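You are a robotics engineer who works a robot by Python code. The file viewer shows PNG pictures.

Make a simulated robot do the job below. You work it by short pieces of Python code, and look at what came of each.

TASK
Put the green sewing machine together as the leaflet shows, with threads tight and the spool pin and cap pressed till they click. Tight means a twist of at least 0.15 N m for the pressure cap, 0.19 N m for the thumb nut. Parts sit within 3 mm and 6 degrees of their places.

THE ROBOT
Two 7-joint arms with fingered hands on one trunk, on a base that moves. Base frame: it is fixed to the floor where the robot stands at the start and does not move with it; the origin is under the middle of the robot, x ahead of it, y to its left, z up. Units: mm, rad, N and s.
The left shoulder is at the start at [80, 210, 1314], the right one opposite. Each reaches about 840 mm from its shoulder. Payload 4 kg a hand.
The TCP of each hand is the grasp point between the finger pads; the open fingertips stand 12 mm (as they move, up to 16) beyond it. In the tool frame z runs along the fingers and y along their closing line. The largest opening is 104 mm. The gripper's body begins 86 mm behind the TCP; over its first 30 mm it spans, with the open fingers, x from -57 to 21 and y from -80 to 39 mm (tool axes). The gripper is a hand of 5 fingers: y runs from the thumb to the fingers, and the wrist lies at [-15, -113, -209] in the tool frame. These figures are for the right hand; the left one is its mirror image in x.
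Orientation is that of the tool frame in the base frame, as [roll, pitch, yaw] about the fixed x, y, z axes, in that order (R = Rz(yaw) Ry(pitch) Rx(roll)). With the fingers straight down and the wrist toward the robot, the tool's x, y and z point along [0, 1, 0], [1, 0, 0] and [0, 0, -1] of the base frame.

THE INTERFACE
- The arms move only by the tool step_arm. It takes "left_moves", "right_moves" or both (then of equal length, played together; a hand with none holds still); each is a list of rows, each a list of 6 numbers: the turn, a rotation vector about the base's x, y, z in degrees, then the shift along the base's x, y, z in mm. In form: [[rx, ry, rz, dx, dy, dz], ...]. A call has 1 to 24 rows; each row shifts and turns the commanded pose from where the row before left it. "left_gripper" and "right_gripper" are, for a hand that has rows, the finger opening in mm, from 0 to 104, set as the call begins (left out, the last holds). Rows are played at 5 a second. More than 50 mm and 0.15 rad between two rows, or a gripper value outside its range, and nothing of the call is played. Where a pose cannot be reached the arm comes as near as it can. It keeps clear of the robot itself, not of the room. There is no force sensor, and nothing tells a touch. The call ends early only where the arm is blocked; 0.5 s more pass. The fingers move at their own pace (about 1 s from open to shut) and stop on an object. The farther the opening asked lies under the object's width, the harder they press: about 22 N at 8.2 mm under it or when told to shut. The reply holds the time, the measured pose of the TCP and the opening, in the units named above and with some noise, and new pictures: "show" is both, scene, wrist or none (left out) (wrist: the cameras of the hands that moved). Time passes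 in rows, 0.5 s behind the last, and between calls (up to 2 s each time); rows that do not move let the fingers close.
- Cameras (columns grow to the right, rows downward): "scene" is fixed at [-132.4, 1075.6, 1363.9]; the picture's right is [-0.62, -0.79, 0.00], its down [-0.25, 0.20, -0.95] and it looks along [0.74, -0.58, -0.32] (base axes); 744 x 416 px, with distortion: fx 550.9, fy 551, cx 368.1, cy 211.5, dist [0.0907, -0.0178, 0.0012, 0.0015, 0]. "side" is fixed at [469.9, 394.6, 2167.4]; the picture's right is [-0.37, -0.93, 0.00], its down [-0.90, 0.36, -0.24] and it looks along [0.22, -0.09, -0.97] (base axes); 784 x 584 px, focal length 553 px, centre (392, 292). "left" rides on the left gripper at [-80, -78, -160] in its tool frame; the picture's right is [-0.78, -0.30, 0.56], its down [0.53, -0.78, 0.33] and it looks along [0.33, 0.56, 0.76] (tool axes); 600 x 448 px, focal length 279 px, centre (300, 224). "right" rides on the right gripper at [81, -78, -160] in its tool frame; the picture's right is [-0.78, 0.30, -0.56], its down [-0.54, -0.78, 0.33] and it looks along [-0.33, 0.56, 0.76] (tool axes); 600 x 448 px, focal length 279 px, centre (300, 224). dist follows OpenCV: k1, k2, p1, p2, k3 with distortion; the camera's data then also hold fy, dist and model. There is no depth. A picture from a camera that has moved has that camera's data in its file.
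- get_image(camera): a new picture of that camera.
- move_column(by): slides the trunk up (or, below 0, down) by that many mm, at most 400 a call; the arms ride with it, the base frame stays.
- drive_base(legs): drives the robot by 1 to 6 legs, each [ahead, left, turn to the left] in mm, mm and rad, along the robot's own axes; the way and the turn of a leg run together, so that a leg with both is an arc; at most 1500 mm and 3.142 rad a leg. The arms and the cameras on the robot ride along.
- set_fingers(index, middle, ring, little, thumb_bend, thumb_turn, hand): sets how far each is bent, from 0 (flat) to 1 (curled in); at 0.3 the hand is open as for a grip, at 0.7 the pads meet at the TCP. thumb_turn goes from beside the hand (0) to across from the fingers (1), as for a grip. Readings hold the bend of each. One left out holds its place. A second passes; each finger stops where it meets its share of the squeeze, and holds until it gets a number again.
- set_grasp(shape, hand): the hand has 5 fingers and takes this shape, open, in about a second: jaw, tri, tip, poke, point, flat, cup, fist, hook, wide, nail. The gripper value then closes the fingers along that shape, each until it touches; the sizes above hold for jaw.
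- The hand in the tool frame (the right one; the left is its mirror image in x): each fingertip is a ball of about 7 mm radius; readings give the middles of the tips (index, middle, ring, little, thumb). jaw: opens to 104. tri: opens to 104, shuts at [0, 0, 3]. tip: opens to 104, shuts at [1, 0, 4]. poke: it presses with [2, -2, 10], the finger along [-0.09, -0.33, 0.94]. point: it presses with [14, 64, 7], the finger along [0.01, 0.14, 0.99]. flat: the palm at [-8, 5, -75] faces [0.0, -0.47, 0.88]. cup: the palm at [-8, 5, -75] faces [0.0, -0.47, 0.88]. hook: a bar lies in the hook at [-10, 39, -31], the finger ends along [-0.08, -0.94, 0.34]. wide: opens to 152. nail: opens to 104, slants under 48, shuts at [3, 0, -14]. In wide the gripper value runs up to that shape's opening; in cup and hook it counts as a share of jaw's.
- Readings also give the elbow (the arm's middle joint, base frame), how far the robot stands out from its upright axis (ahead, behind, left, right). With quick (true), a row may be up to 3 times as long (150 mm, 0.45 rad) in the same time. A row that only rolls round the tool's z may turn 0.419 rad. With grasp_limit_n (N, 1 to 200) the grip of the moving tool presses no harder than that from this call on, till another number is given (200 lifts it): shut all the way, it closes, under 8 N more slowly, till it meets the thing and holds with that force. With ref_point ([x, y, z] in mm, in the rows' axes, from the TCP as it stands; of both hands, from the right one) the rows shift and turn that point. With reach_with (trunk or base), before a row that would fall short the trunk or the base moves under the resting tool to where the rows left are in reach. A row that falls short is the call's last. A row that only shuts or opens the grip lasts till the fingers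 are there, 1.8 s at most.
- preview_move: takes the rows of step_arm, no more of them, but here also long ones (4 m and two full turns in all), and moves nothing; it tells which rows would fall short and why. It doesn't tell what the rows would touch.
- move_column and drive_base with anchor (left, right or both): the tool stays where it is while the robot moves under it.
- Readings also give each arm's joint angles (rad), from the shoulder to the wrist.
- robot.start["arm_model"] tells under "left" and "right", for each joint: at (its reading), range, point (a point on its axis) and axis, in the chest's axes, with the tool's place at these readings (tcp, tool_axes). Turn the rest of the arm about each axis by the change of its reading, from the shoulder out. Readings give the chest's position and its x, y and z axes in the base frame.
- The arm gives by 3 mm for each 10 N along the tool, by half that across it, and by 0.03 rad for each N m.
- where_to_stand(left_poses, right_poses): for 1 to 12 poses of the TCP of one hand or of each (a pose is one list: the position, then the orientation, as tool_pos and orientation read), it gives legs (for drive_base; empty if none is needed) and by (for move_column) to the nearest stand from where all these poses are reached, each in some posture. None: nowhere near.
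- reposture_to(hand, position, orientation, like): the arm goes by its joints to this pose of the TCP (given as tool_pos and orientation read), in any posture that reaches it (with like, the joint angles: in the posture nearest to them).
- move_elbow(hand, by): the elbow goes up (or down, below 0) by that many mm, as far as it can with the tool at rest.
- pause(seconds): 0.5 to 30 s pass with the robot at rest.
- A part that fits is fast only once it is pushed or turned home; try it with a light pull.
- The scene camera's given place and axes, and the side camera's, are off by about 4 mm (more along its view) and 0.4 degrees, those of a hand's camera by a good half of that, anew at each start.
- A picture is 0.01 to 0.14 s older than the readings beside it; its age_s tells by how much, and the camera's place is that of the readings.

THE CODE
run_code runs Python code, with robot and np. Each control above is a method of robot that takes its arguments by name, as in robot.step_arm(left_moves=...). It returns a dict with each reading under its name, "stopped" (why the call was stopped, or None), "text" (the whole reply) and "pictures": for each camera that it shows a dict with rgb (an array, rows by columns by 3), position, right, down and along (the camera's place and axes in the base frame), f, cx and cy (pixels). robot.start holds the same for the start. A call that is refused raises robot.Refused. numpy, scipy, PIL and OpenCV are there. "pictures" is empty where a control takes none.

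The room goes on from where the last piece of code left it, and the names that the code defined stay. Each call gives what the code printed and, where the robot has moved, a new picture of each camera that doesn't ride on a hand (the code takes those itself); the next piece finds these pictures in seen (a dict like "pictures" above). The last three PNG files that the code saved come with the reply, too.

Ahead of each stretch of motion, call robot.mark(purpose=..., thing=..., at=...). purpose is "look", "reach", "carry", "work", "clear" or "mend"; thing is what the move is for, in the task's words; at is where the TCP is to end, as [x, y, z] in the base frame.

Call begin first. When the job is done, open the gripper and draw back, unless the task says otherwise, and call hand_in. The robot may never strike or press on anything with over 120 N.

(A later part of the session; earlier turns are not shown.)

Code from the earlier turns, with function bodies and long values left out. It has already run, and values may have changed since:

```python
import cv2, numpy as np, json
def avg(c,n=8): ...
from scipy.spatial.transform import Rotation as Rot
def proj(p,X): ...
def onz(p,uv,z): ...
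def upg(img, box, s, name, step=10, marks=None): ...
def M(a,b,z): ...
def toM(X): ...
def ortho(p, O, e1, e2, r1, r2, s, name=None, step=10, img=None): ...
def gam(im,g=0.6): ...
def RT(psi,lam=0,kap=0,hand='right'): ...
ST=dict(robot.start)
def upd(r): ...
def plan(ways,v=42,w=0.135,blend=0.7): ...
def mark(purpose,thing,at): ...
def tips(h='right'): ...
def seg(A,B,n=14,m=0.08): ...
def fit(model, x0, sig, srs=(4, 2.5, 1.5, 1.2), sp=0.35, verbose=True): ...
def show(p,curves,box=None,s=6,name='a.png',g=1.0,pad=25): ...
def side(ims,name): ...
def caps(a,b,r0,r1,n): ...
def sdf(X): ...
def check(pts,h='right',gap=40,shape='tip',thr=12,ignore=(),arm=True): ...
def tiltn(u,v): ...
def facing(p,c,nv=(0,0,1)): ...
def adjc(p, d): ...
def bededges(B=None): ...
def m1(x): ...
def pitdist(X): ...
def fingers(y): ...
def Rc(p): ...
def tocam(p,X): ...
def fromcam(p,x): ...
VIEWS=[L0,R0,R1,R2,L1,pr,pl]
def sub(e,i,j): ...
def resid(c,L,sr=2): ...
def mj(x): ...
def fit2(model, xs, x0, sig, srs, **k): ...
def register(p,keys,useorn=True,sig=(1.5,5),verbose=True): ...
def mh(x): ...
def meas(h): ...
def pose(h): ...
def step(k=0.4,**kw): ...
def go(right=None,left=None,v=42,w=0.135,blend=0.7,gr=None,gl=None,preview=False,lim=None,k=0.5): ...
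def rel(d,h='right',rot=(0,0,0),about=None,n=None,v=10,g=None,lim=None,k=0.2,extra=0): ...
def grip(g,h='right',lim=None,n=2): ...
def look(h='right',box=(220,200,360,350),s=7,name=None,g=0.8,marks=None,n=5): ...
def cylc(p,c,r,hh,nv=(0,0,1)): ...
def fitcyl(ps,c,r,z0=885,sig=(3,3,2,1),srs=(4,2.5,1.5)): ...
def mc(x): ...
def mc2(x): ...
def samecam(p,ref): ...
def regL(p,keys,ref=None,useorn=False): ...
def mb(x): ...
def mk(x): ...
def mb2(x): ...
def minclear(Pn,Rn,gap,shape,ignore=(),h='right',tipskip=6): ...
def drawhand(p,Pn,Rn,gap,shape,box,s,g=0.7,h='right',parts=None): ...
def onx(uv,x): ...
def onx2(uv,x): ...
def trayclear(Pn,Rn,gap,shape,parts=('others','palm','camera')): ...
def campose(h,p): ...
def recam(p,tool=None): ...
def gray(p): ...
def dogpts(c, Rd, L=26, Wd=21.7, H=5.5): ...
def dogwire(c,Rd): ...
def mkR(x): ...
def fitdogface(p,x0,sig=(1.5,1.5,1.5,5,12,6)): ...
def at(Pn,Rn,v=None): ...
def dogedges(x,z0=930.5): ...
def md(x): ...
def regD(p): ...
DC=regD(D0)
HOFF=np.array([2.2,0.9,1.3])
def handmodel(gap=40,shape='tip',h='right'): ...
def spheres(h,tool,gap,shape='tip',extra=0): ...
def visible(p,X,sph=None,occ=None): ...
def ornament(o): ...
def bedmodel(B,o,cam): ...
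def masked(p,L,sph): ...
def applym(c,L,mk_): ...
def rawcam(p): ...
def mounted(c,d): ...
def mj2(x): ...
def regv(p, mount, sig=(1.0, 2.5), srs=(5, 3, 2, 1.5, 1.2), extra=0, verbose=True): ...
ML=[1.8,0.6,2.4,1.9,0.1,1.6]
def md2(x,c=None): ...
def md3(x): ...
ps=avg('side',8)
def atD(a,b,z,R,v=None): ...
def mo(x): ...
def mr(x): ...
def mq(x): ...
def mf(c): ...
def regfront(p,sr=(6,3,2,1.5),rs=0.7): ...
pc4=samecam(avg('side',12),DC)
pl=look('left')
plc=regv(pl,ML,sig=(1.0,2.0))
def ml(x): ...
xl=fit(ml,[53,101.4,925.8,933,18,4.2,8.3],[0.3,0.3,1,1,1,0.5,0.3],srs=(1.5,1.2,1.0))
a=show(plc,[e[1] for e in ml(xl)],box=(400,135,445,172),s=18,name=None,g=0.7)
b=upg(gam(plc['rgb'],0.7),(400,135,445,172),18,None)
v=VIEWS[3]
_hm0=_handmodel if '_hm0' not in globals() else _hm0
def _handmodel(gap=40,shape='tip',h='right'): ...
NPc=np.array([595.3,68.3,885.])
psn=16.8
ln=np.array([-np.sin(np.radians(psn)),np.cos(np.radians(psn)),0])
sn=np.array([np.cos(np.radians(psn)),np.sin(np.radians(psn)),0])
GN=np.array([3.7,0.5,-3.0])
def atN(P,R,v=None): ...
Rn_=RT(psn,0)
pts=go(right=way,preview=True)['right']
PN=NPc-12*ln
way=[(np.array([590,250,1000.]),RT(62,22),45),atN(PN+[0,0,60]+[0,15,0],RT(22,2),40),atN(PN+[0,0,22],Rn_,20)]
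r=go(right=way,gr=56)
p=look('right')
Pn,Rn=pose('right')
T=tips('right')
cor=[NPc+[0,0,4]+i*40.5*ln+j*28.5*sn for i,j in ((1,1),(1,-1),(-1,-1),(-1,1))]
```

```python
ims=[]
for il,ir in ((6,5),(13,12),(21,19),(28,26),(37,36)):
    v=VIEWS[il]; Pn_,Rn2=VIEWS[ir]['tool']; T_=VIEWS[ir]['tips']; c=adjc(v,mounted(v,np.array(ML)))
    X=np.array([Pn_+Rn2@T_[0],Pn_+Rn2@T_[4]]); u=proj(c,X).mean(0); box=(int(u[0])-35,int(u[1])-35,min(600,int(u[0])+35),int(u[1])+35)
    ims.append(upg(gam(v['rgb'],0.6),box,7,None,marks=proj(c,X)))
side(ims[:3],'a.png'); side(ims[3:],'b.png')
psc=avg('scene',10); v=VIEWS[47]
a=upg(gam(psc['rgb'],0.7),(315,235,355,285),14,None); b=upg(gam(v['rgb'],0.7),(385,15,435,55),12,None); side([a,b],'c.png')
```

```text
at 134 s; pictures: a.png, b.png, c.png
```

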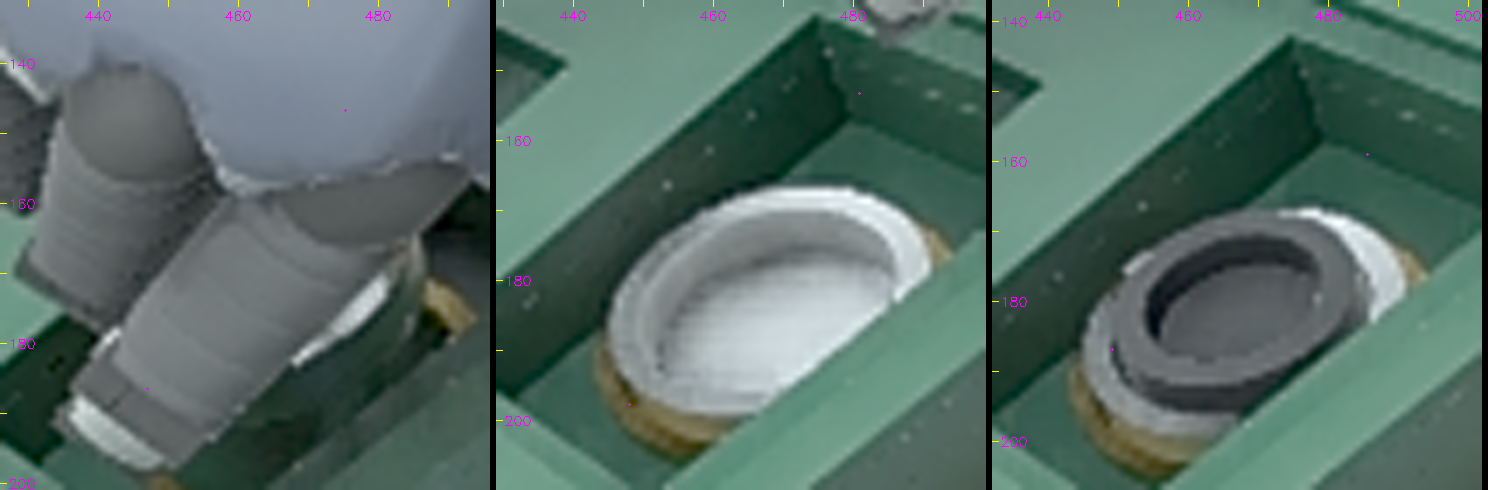

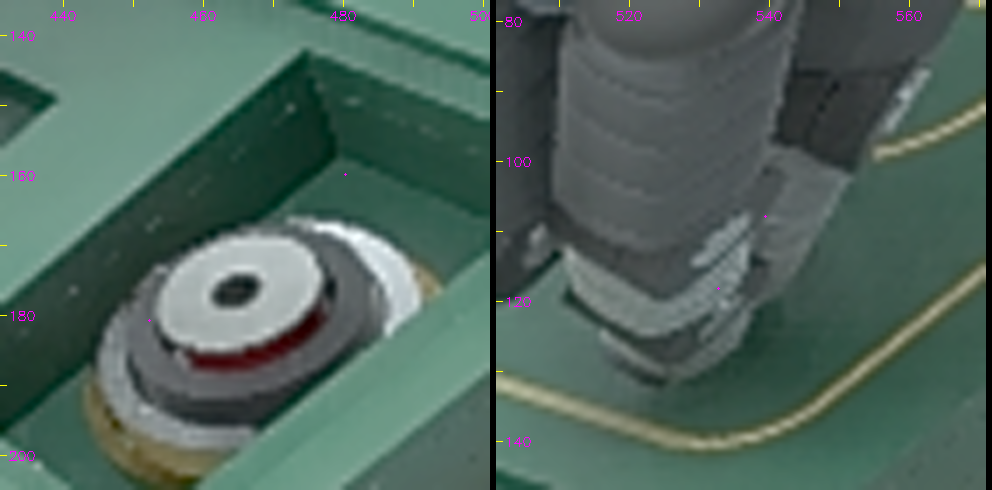

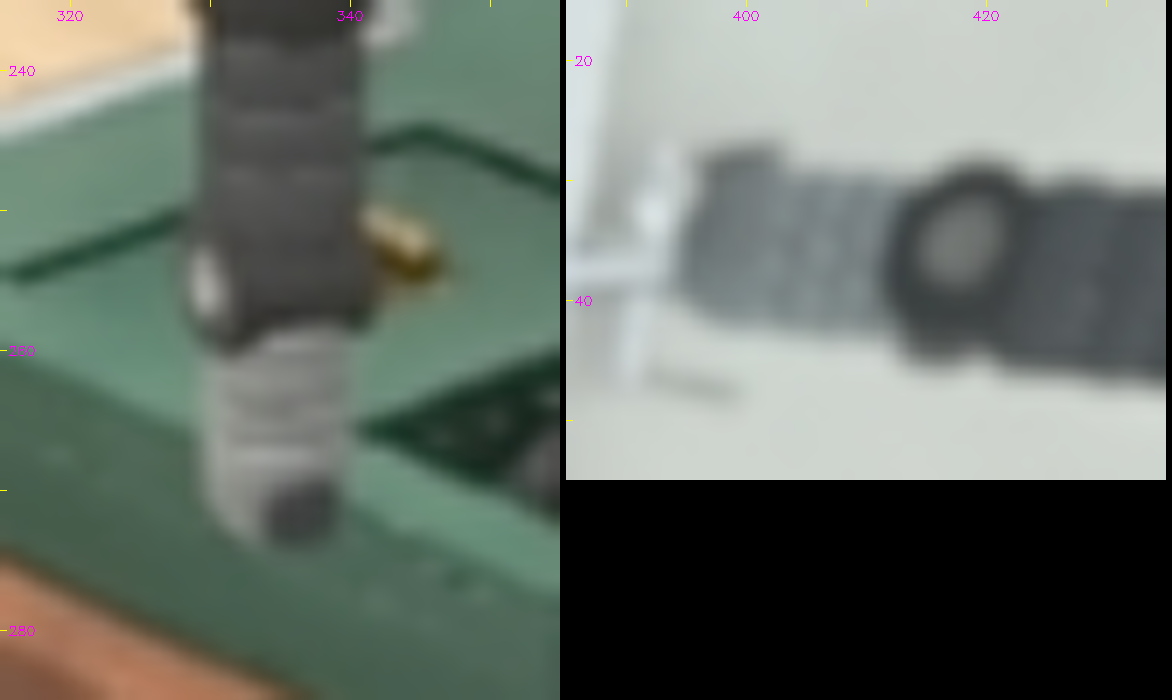

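```python
def plateE(x,Rm=None,slots=True):
    c=np.array(x[:3]); Rd=Rot.from_euler('z',x[3],degrees=True).as_matrix() if Rm is None else Rm; L,Wd=x[4]/2,x[5]/2; P_=lambda u,v,w=0: c+Rd@[v,u,w]   # u: long (to the left), v: short (away)
    E={'B':seg(P_(L,Wd),P_(-L,Wd),24,0.04),'F':seg(P_(L,-Wd),P_(-L,-Wd),24,0.04),'L':seg(P_(L,Wd),P_(L,-Wd),18,0.04),'R':seg(P_(-L,Wd),P_(-L,-Wd),18,0.04)}
    for s in (1,-1):
        for t in (1,-1):
            E['s%d%d'%(s,t)]=seg(P_(s*8+t*2.7,-10),P_(s*8+t*2.7,10),7,0.15); E['e%d%d'%(s,t)]=seg(P_(s*8-2.7,t*10),P_(s*8+2.7,t*10),2,0.35)
    return E
def mp(x):
    E=plateE(x); return [(p,sub(E['B'],0,22)),(p,sub(E['F'],0,9)),(p,E['L']),(p,sub(E['R'],4,14))]+[(p,E[k]) for k in E if k[0] in 'se']
xp=fit(mp,[595.3,68.3,890,16.8,81,57],[3,3,3,2,0.5,0.5],srs=(4,2.5,1.5,1.2))
a=show(p,list(plateE(xp).values()),box=(185,195,330,345),s=7,name='a.png',g=0.8)
pc=samecam(ps,DC)
def mp2(x):
    E=plateE(x); return [(pc0,E[k]) for k in 'BFLR']
pc0=samecam(pc4,DC); fit(mp2,[595.3,68.3,889,16.8,81,57],[3,3,0.01,2,2,2],srs=(1.5,1.0))
print(Rn.T@(np.array(xp[:3])-Pn))
```

```text
fit [593.04  69.11 890.    16.77  81.35  57.23] sd [0.35 0.14 0.64 0.12 0.3  0.23] n 92 med 0.1
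fit [595.65  68.51 889.    16.79  81.3   57.34] sd [0.12 0.14 0.01 0.26 0.28 0.23] n 84 med 0.03
[17.35  -1.25  13.467]
at 134 s; pictures: a.png
```

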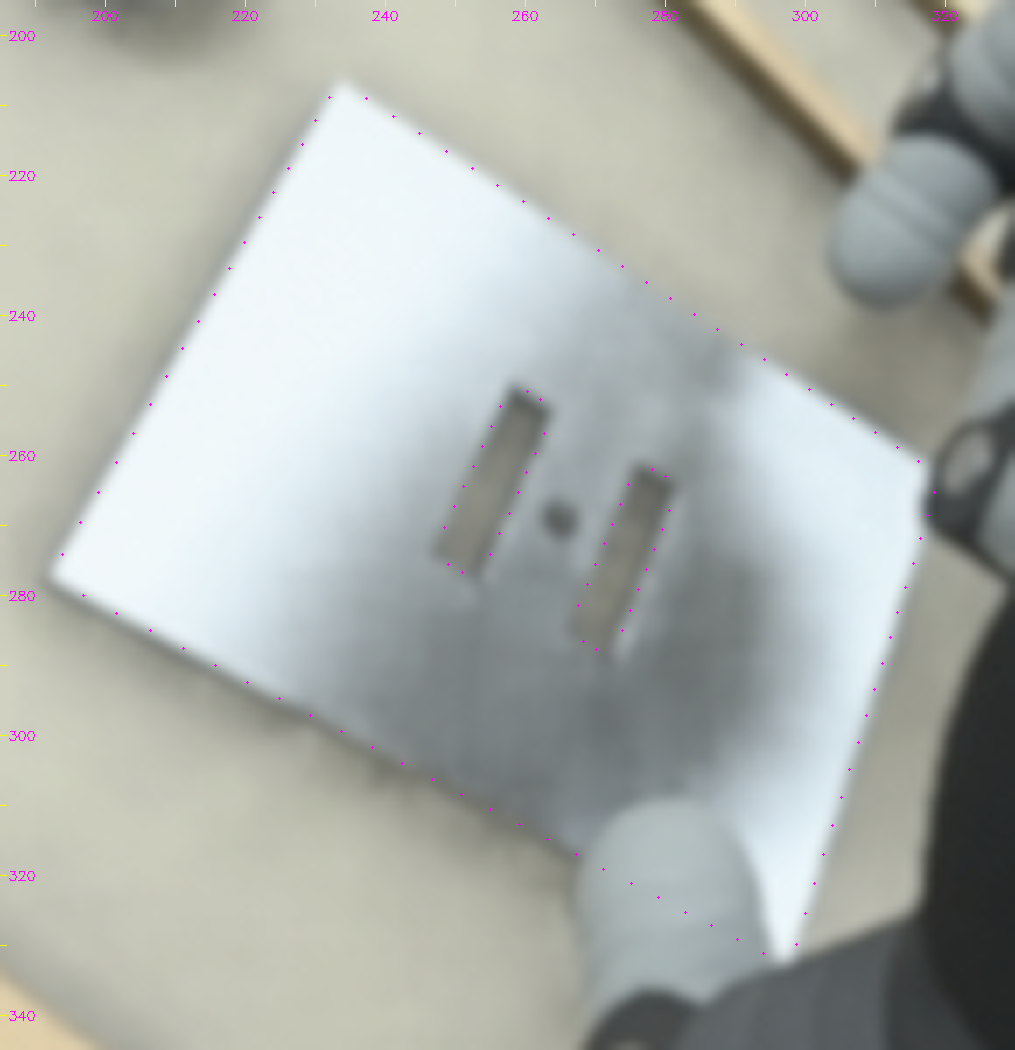

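```python
mark('reach','needle plate',pose('right')[0]+[0,0,-22])
r=step(k=0,right_moves=[[0,0,0,*map(float,-1.4*sn+[0,0,-6])],[0,0,0,0,0,-8],[0,0,0,0,0,-5],[0,0,0,0,0,-3]],right_gripper=50); print(step.dev.round(1),r['right_finger_gap'],tips('right')[[0,4]])
p=look('right'); Pn,Rn=pose('right'); T=tips('right')
def mp(x):
    E=plateE(x); return [(p,sub(E['B'],0,12)),(p,sub(E['F'],0,10)),(p,E['L'])]+[(p,E[k]) for k in E if k[0] in 'se']
xp2=fit(mp,list(xp),[2,2,2,1,0.01,0.01],srs=(3,2,1.5,1.2)); print(Rn.T@(np.array(xp2[:3])-Pn))
show(p,list(plateE(xp2).values())+[np.array([Pn+Rn@(T[0]+HOFF),Pn+Rn@(T[4]+HOFF)])],box=(190,180,350,350),s=6,name='a.png',g=0.8);
```

```text
[-0.1 -0.3  5. ] 53.5 [[  0.   31.4 -10.5]
 [ -0.1 -32.7 -11.3]]
fit [593.52  68.31 883.65  16.74  81.35  57.23] sd [0.13 0.05 0.21 0.14 0.01 0.01] n 76 med 0.17
[16.403  0.366 -2.176]
at 135 s; pictures: scene, side, a.png
```

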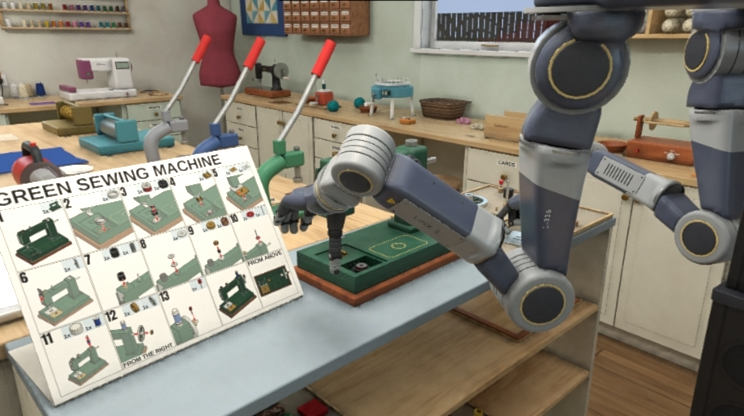

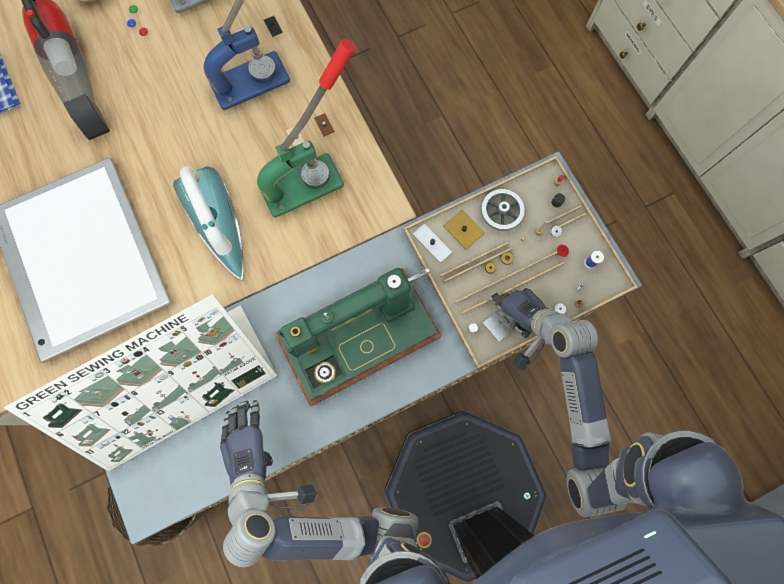

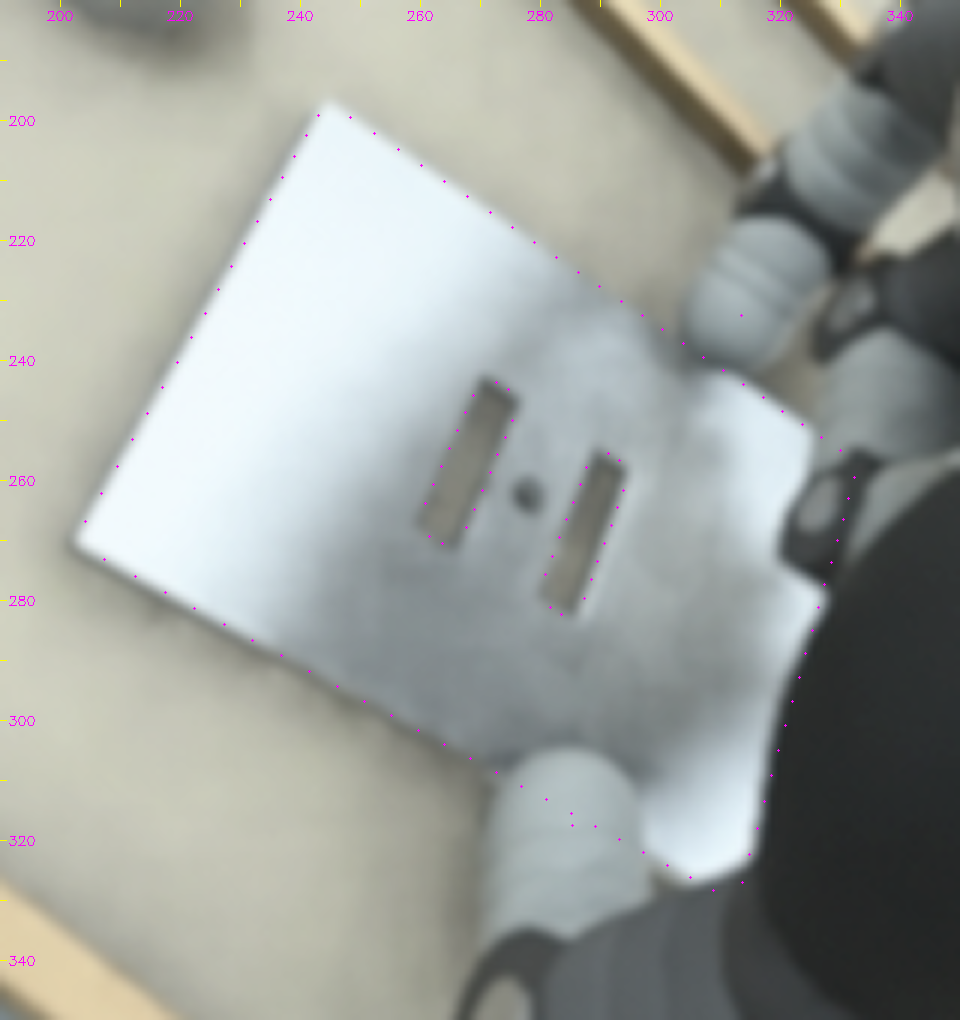

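```python
r=step(k=0,right_moves=[[0,0,0,0,0,1.5],[0]*6,[0]*6],right_gripper=30,grasp_limit_n=14); print(step.dev.round(1),r['right_finger_gap'],tips('right')[[0,4]])
p=look('right'); Pn,Rn=pose('right'); T=tips('right')
xp3=fit(mp,list(xp2),[2,2,2,1,0.01,0.01],srs=(3,2,1.5,1.2)); print(Rn.T@(np.array(xp3[:3])-Pn))
show(p,list(plateE(xp3).values())+[np.array([Pn+Rn@(T[0]+HOFF),Pn+Rn@(T[4]+HOFF)])],box=(190,180,350,350),s=6,name='a.png',g=0.8);
```

```text
[-0.2 -0.2  3.7] 53.5 [[  0.   31.4 -10.5]
 [ -0.1 -32.7 -11.3]]
fit [593.51  68.22 885.    16.78  81.35  57.23] sd [0.13 0.05 0.21 0.14 0.01 0.01] n 76 med 0.16
[16.319  0.335 -2.023]
at 136 s; pictures: scene, side, a.png
```

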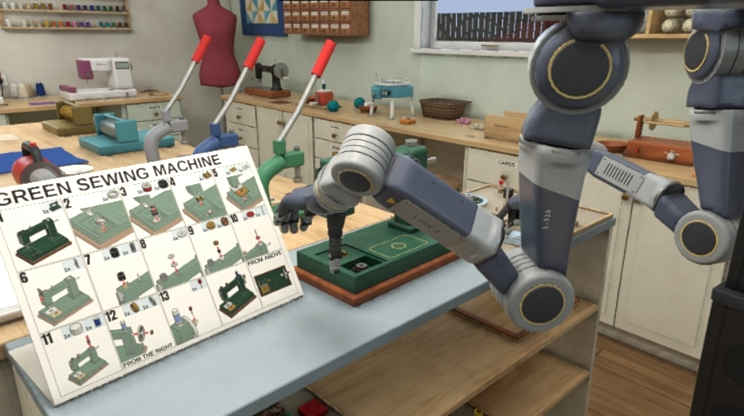

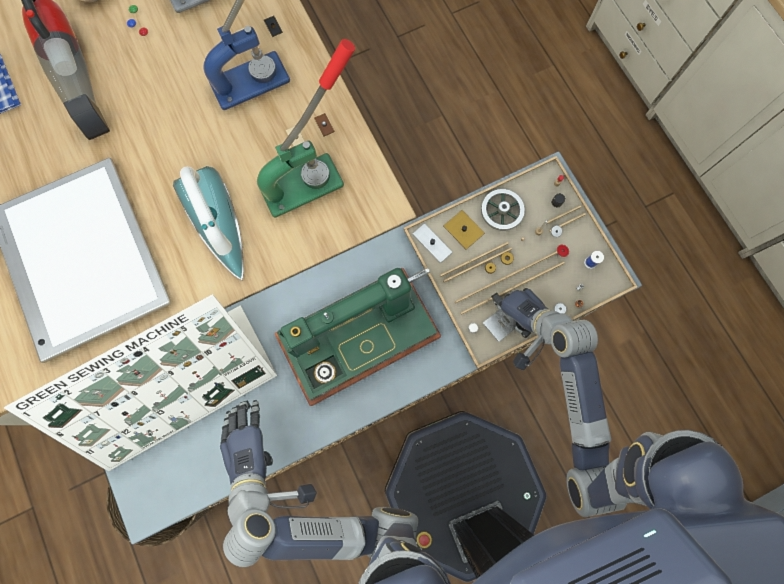

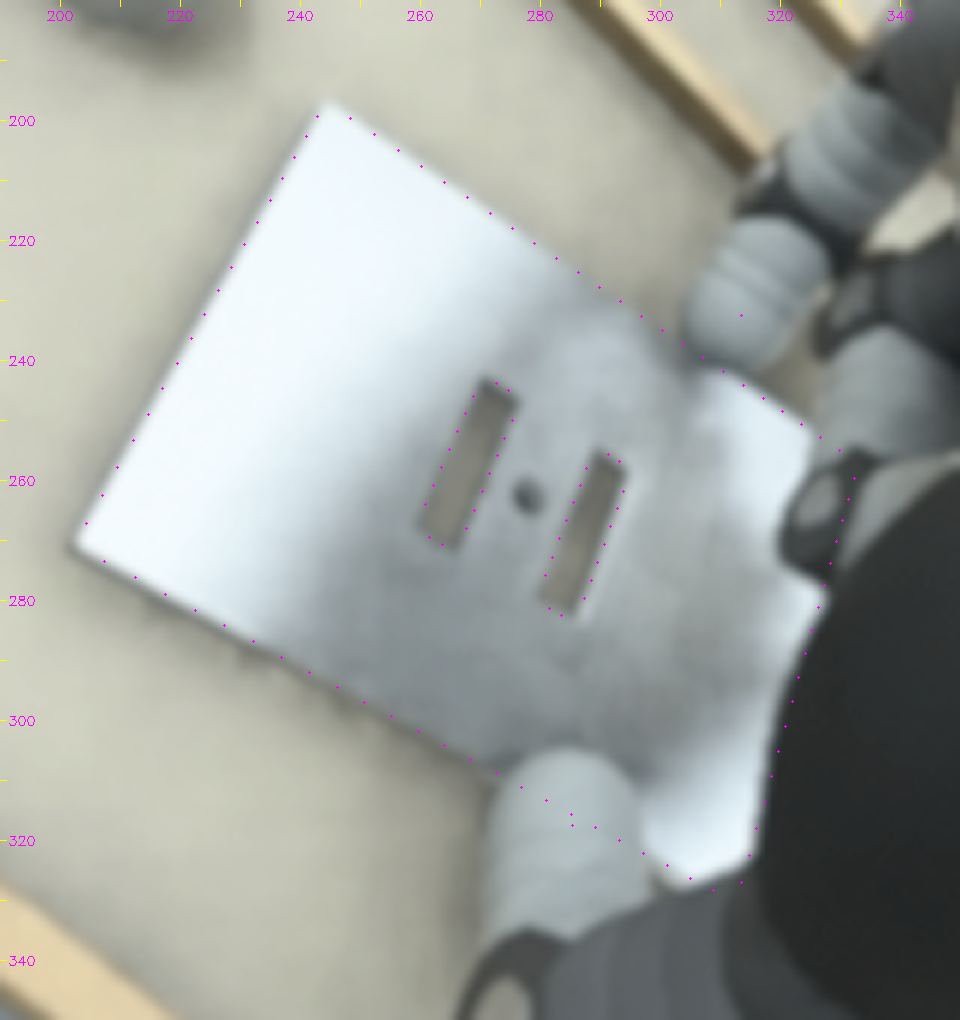

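```python
mark('carry','needle plate',M(105,83,932))
r=step(k=0,right_moves=[[0]*6,[0]*6,[0,0,0,0,0,1.5],[0,0,0,0,0,1.5],[0,0,0,0,0,2],[0,0,0,0,0,4]],right_gripper=0,grasp_limit_n=22); print(step.dev.round(1),r['right_finger_gap'],tips('right')[[0,4]])
p=look('right'); Pn,Rn=pose('right'); T=tips('right')
def mp6(x,p_=None):
    p_=p_ or p
    Rm=Rot.from_euler('z',x[3],degrees=True).as_matrix()@Rot.from_euler('xy',x[4:6],degrees=True).as_matrix(); E=plateE([*x[:4],81.35,57.23],Rm)
    return [(p_,sub(E['B'],0,12)),(p_,sub(E['F'],0,10)),(p_,E['L'])]+[(p_,E[k]) for k in E if k[0] in 'se']
x6=fit(mp6,[*(Pn+Rn@[16.3,0.3,-2]),16.8,0,0],[3,3,4,2,5,5],srs=(6,4,2,1.5,1.2)); print(Rn.T@(np.array(x6[:3])-Pn))
show(p,[e[1] for e in mp6(x6)]+[np.array([Pn+Rn@(T[0]+HOFF),Pn+Rn@(T[4]+HOFF)])],box=(190,180,350,350),s=6,name='a.png',g=0.8);
```

```text
[0.  0.3 0.1] 53.8 [[  0.8  31.6  -9.4]
 [  1.3 -31.2  -9.3]]
fit [593.36  69.09 891.79  17.3   -1.76  -0.06] sd [0.21 0.06 0.34 0.15 0.52 0.39] n 76 med 0.11
[17.198  0.448  0.182]
at 138 s; pictures: scene, side, a.png
```

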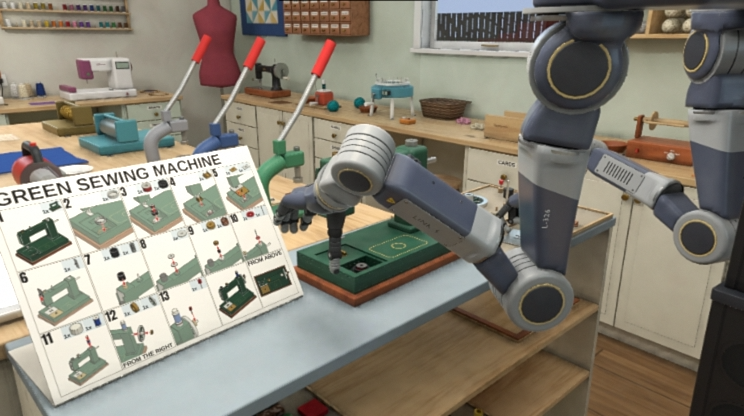

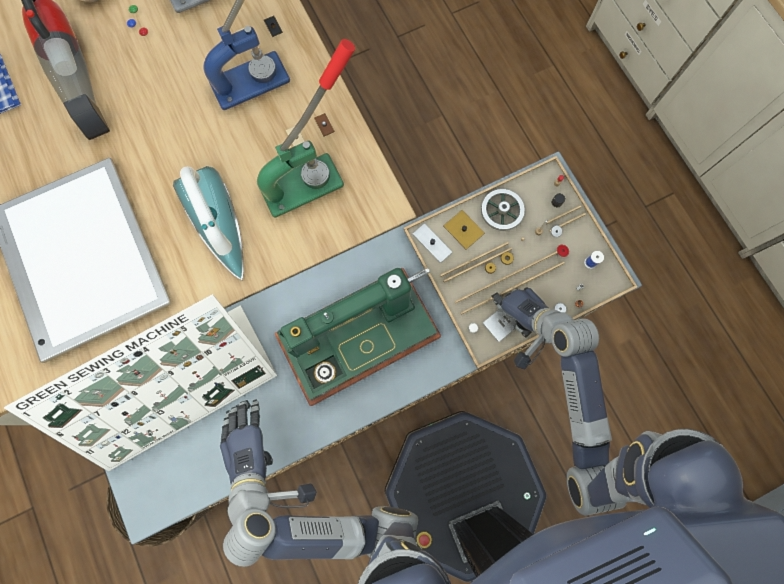

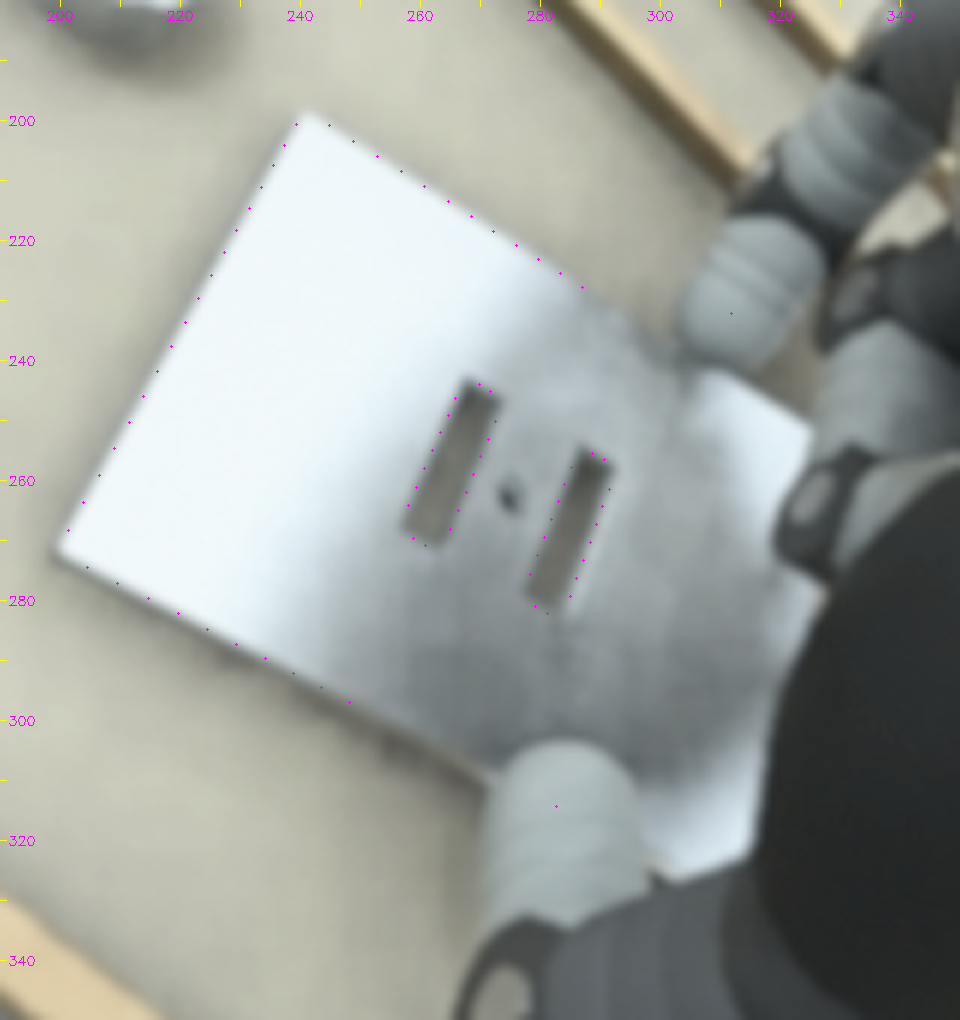

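```python
pT=np.array([17.2,0.45,4.2])   # plate's bottom centre in the tool frame
def atP(P,R,v=None):
    t=(np.array(P,float)-R@pT,R); return t if v is None else t+(v,)
Rq=RT(6.75-0.4,0)
way=[atP([593,72,915],RT(16.5,0),16),atP([600,120,952],RT(13,0),30),atP(M(260,30,955),RT(9,0),40),atP(M(170,62,948),Rq,35),atP(M(112,82,940),Rq,22),atP(M(92,83,938),Rq,12)]
pts=go(right=way,preview=True)['right']; check(pts,'right',50,'nail',12)
for P_,R_ in pts:
    X=np.array([P_+R_@(pT+[i*40.7,j*28.6,0]) for i in(-1,0,1) for j in(-1,0,1)]); d=sdf(X); k=min(d,key=lambda k:d[k].min()); print(k,round(d[k].min(),1),end='; ')
```

```text
17 every row is in reach
right 
clear 17 ikerr 0.0 {'index/pillar': (np.float64(-20.8), 8), 'others/pillar': (np.float64(-11.8), 10), 'palm/pillar': (np.float64(-4.3), 10), 'palm/arm': (np.float64(9.6), 14), 'index/head': (np.float64(6.4), 16), 'palm/head': (np.float64(6.1), 16)} [-0.52  0.88 -0.79  0.95  0.02 -1.32  1.08]
table 12.4; cap 15.6; cap 28.1; cap 45.9; bed 48.5; bed 23.7; bed 23.2; bed 23.9; plinth 12.9; pillar 5.6; pillar 3.6; bed 16.7; bed 14.0; bed 11.2; bed 9.1; bed 7.9; bed 7.5;
at 138 s; pictures: scene, side
```

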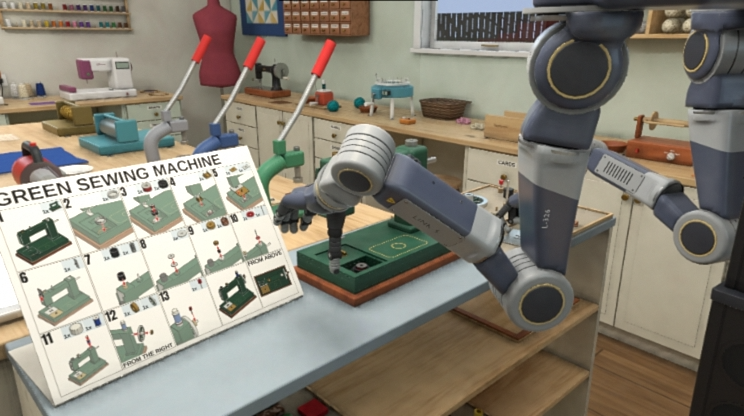

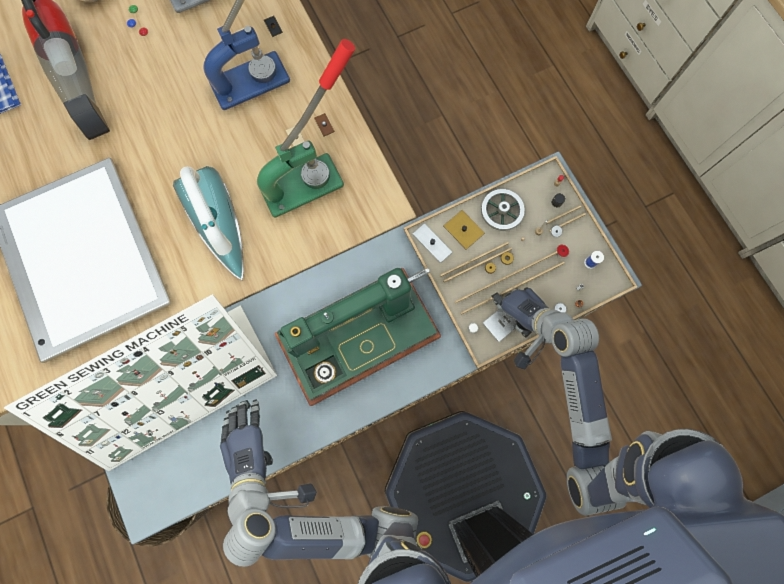

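```python
way=[atP([598,115,945],RT(13,0),30),atP(M(300,-6,948),RT(9,0),42),atP(M(195,0,946),Rq,42),atP(M(150,35,944),Rq,35),atP(M(118,76,940),Rq,25),atP(M(92,83,938),Rq,12)]
check(plan({'right':way})['right'],'right',50,'nail',12)
r=rel([0,0,16],n=2,k=0)
p=look('right',n=2); Pn,Rn=pose('right')
x6=fit(mp6,[*(Pn+Rn@[17.2,0.4,0.2]),17.3,0,0],[3,3,4,2,5,5],srs=(6,4,2,1.5,1.2)); rel_=Rn.T@(np.array(x6[:3])-Pn); print(rel_)
if abs(rel_[2]-0.2)<2 and abs(x6[4])<6 and r['right_finger_gap']>50:
    r=go(right=way); p=look('right'); Pn,Rn=pose('right')
    x6=fit(mp6,[*(Pn+Rn@[17.2,0.4,0.2]),7,0,0],[3,3,4,2,5,5],srs=(6,4,2,1.5,1.2)); print(Rn.T@(np.array(x6[:3])-Pn),tips('right')[[0,4]])
    pl=look('left'); upg(gam(pl['rgb'],0.7),(370,70,560,220),6,'b.png')
show(p,[e[1] for e in mp6(x6)],box=(150,140,370,370),s=5,name='a.png',g=0.8);
```

```text
clear 16 ikerr 0.0 {'index/pillar': (np.float64(11.7), 7), 'palm/arm': (np.float64(10.2), 15), 'index/head': (np.float64(6.4), 15), 'palm/head': (np.float64(6.1), 15)} [-0.51  0.89 -0.81  0.95  0.03 -1.32  1.09]
est [597.9  52.5 908. ] dev [ 1.2  0.3 -1.8] [-0.14  0.    0.14] gap 29.7
fit [592.65  68.7  907.51  20.41  -2.55  -0.24] sd [0.38 0.21 0.8  0.32 1.6  1.74] n 41 med 0.06
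[17.034 -0.343  0.458]
at 139 s; pictures: scene, side, a.png
```

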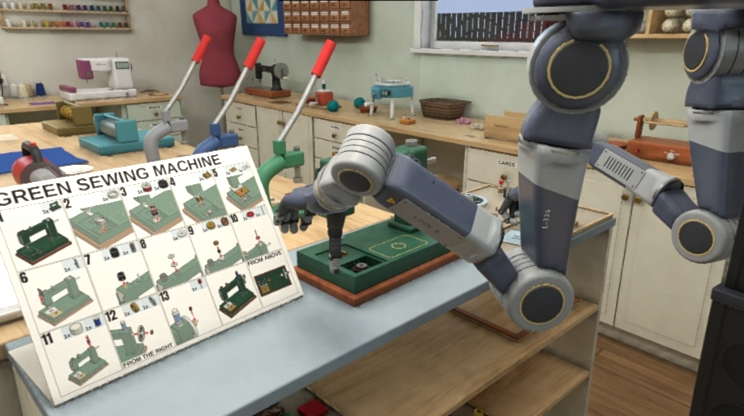

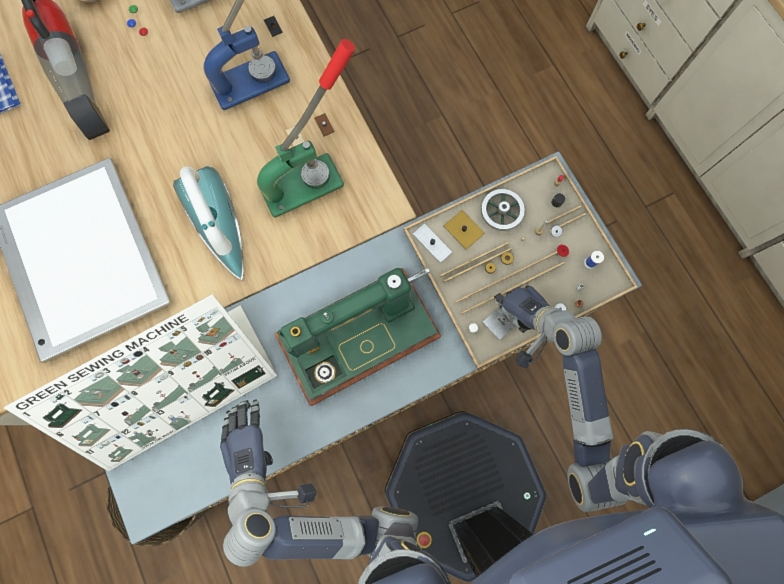

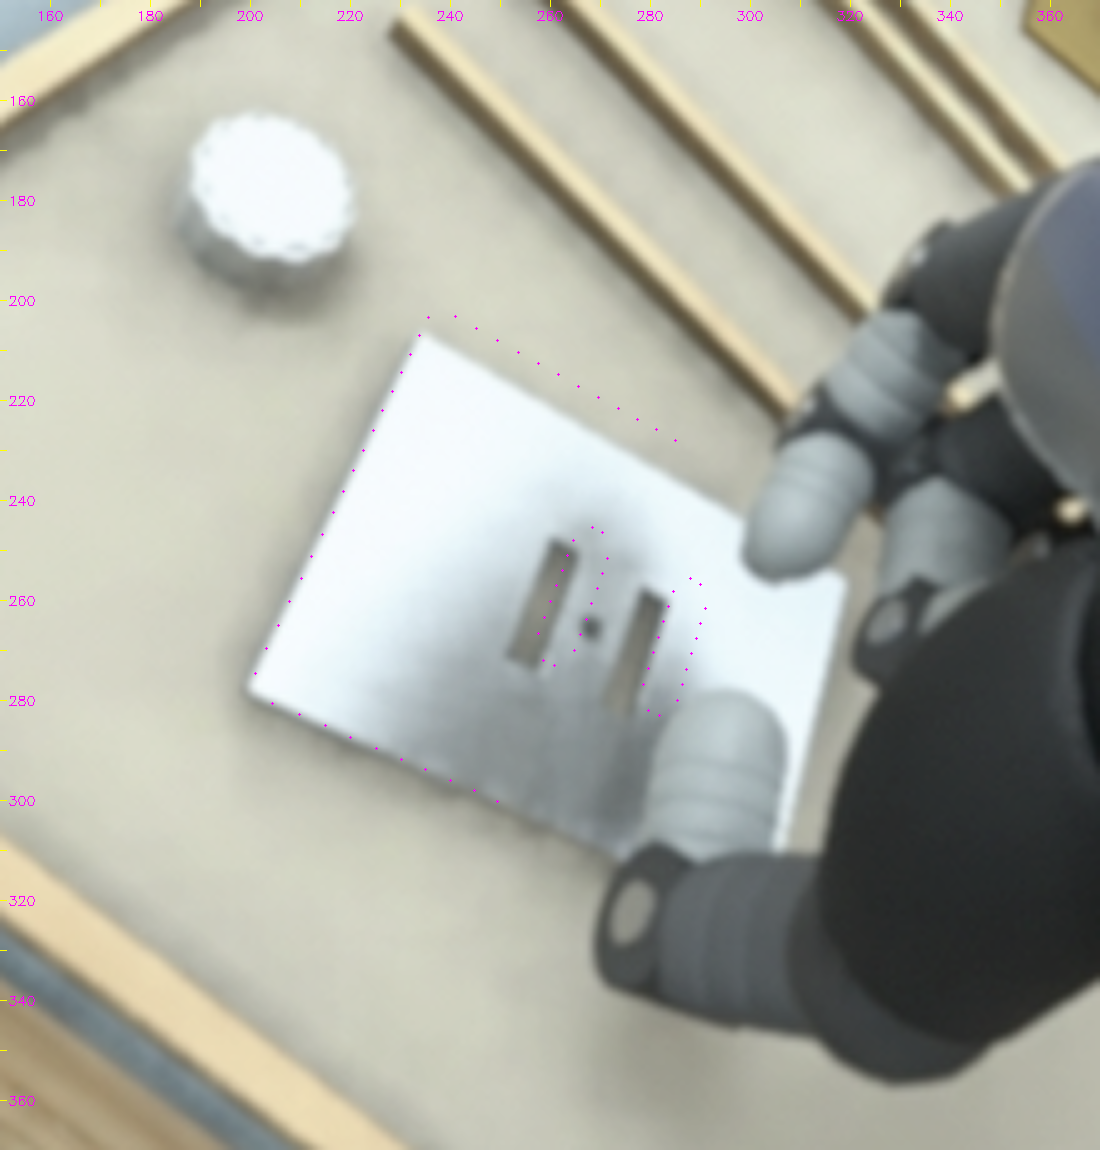

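```python
p=look('right'); Pn,Rn=pose('right'); print(ST['right_finger_gap'],tips('right')[[0,4]])
def mp(x):
    E=plateE(x); return [(p,sub(E['B'],0,15)),(p,sub(E['F'],0,14)),(p,E['L']),(p,sub(E['R'],6,14))]+[(p,E[k]) for k in E if k[0] in 'se' and not k.startswith(('s-1','e-1'))]
u=np.array([[234.5,206],[199.5,278],[319.5,255.5]]); X=np.array([onz(p,q,889.3) for q in u]).reshape(3,3); print(X.round(1))
c0=(X[1]+X[2])/2; h0=np.degrees(np.arctan2(*(X[0]-X[1])[[1,0]])); print(c0,h0)
xp=fit(mp,[*c0,h0,81.35,57.23],[3,3,3,2,0.01,0.01],srs=(3,2.5,1.5,1.2)); print(Rn.T@(np.array(xp[:3])-Pn))
show(p,list(plateE(xp).values()),box=(185,195,330,345),s=7,name='a.png',g=0.8)
pc0=samecam(avg('side'),DC); ortho(pc0,np.array([0,0,889.]),np.array([0,-1.,0]),np.array([1.,0,0]),(-150,0),(530,660),5,'b.png');
```

```text
29.7 [[  2.9  16.  -16.2]
 [  2.1 -16.9 -15.9]]
[[611.6 115.9 889.3]
 [557.1  95.7 889.3]
 [640.1  39.5 889.3]]
[598.646  67.576 889.3  ] 20.384273994200083
fit [597.72  67.85 890.8   20.44  81.35  57.23] sd [0.12 0.05 0.21 0.14 0.01 0.01] n 73 med 0.09
[14.799  4.264 17.175]
at 140 s; pictures: a.png, b.png
```

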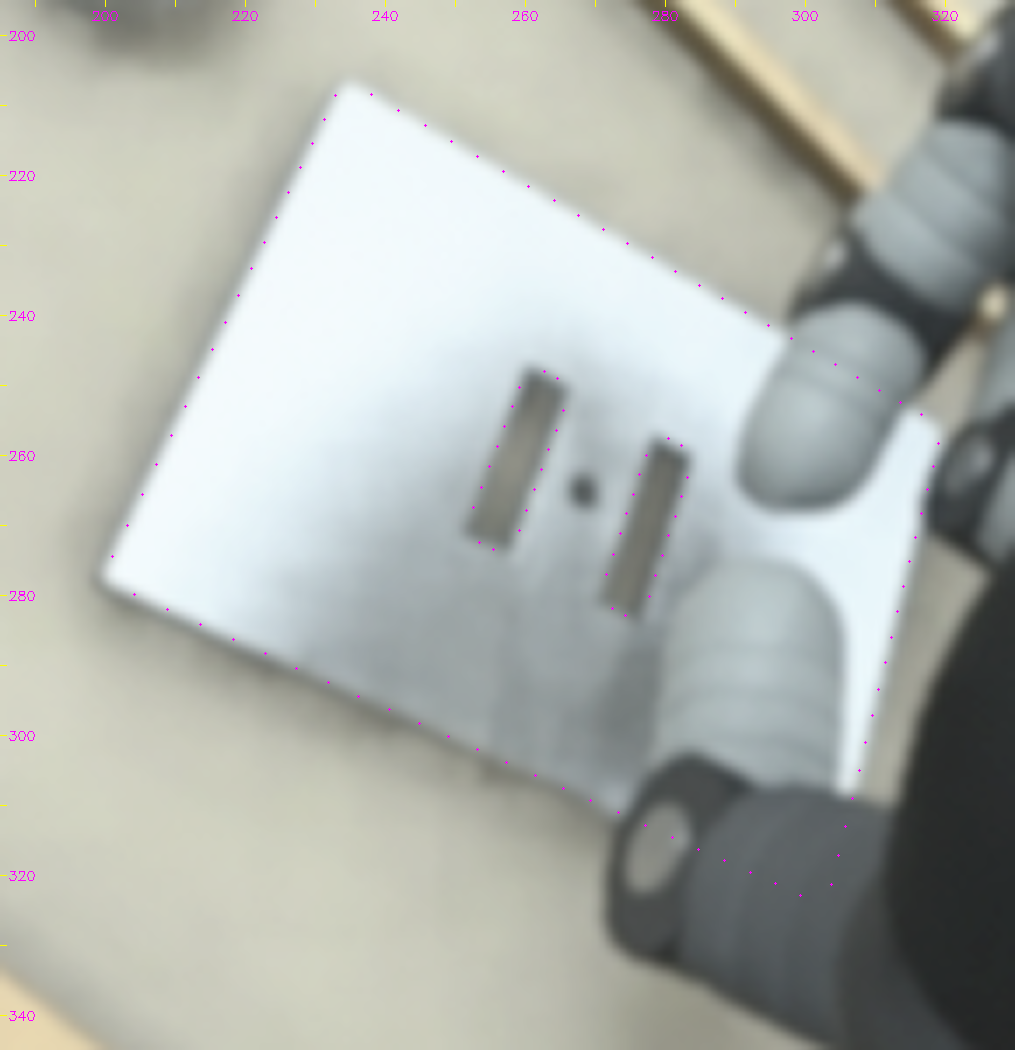

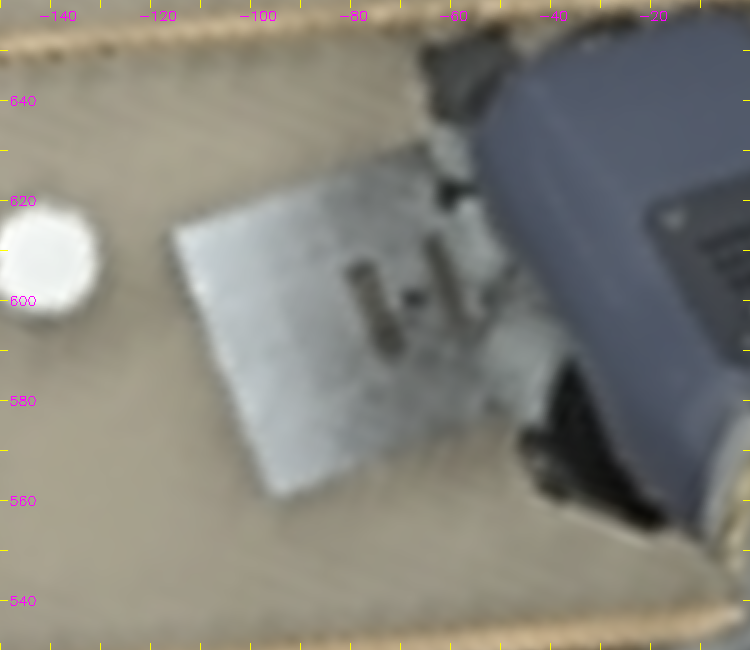

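```python
R2=RT(xp[3],0); tgt=lambda zt: np.array(xp[:3])-R2@np.array([3.0,0.35,zt])
mark('mend','needle plate',tgt(-3))
r=go(right=[(tgt(13),R2,5),(tgt(-1.2),R2,6)],gr=55,k=0); print(tips('right')[[0,4]])
p=look('right',n=3); Pn,Rn=pose('right')
def mp(x):
    E=plateE(x); return [(p,sub(E['B'],0,8)),(p,sub(E['F'],0,7)),(p,E['L'])]+[(p,E[k]) for k in E if k[0] in 'se']
xq=fit(mp,list(xp),[2,2,2,1,0.01,0.01],srs=(3,2,1.5,1.2)); print(Rn.T@(np.array(xq[:3])-Pn))
a=show(p,list(plateE(xq).values()),box=(200,180,360,350),s=4,name=None,g=0.8)
r=step(k=0,right_moves=[[0,0,0,0,0,-1.3],[0,0,0,0,0,-1.0],[0]*6],right_gripper=0,grasp_limit_n=9); print(step.dev.round(1),r['right_finger_gap'],tips('right')[[0,4]])
p=look('right',n=3); Pn,Rn=pose('right')
xq=fit(mp,list(xq),[2,2,2,1,0.01,0.01],srs=(3,2,1.5,1.2)); print(Rn.T@(np.array(xq[:3])-Pn))
b=show(p,list(plateE(xq).values()),box=(200,180,360,350),s=4,name=None,g=0.8); side([a,b],'a.png')
```

```text
right n 7 at [598.3  65.1 887.5] err [-0.2  0.2 -2.1] [-0.14 -0.06 -0.36] gap 55.1 q [ 0.65 -0.11 -0.47  1.87  0.28 -1.22 -0.56] elb [ 208.   67. 1018.]
[[  0.   34.9  -8.7]
 [  0.8 -35.2 -10.5]]
fit [599.33  67.73 890.26  20.88  81.35  57.23] sd [0.15 0.06 0.25 0.15 0.01 0.01] n 69 med 0.13
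[ 2.322  1.818 -0.656]
[ 1.2  0.3 -0.6] 47.5 [[  0.2  32.8 -11. ]
 [  2.8 -24.5 -14.8]]
fit [598.19  67.34 889.5   20.85  81.35  57.23] sd [0.15 0.06 0.24 0.15 0.01 0.01] n 69 med 0.14
[ 2.352  0.614 -2.197]
at 143 s; pictures: scene, side, a.png
```

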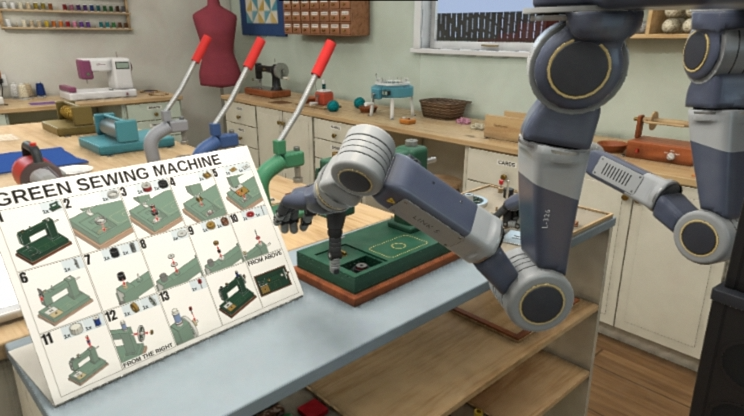

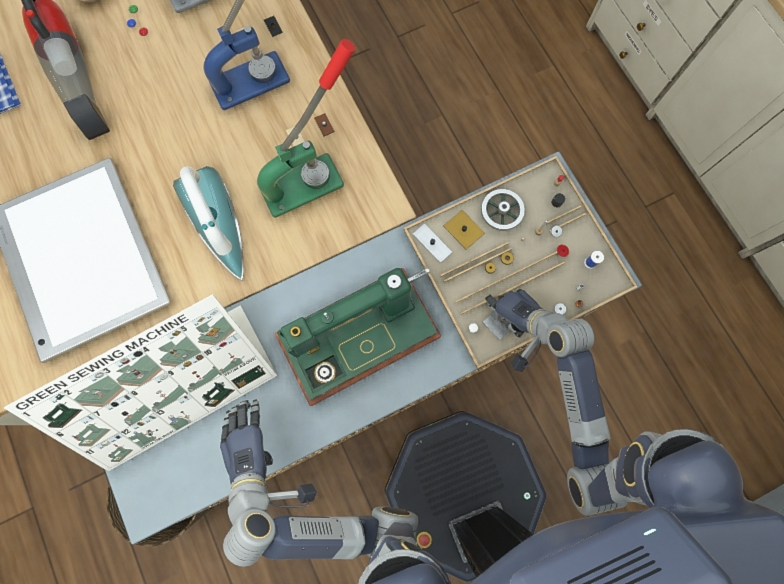

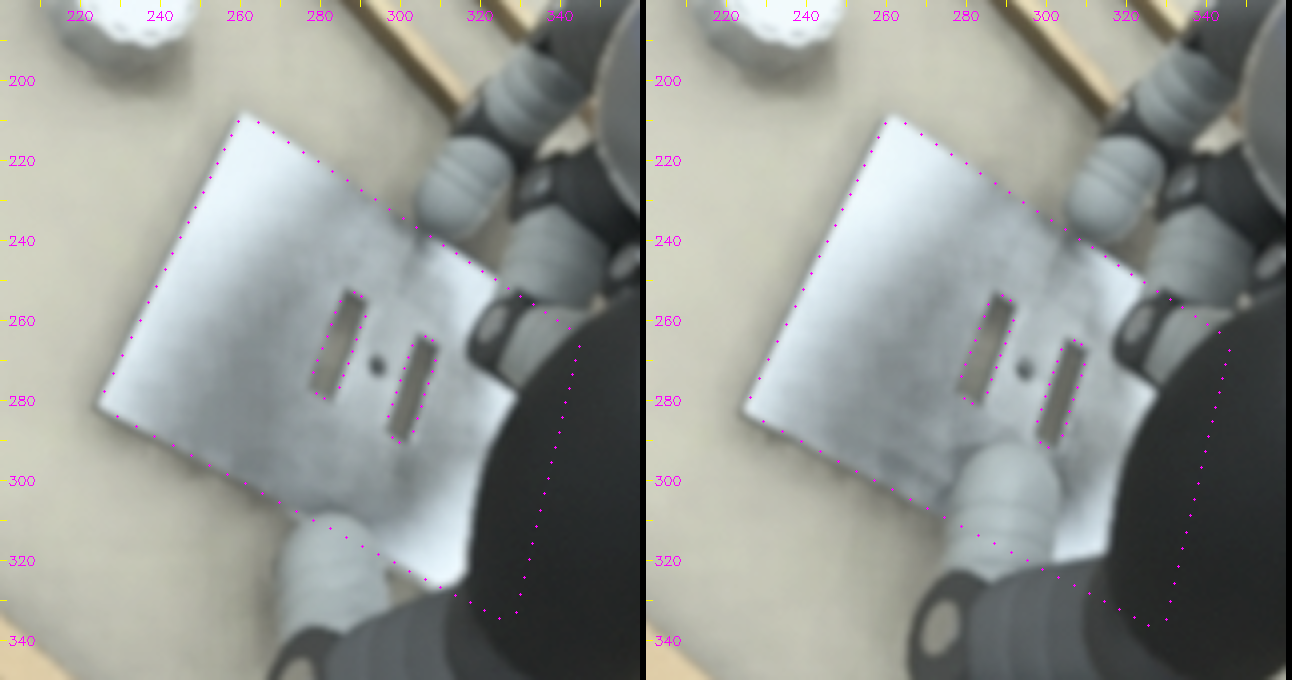

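```python
mark('mend','needle plate',pose('right')[0]+[0,0,8])
r=step(k=0,right_moves=[[0,0,0,0,0,5],[0,0,0,0,0,4]],right_gripper=56); print(step.dev.round(1),r['right_finger_gap'],tips('right')[[0,4]])
p=look('right'); Pn,Rn=pose('right')
xq=fit(mp,list(xq),[3,3,2,2,0.01,0.01],srs=(5,3,2,1.5,1.2)); print(Rn.T@(np.array(xq[:3])-Pn))
show(p,list(plateE(xq).values()),box=(200,180,360,350),s=6,name='a.png',g=0.8);
```

```text
[ 0.6 -0.3 -1. ] 54.8 [[ -0.3  35.   -7.6]
 [  0.  -35.6  -9.1]]
fit [598.3   67.71 889.67  20.73  81.35  57.23] sd [0.15 0.06 0.26 0.15 0.01 0.01] n 69 med 0.17
[2.661 0.841 6.631]
at 143 s; pictures: scene, side, a.png
```

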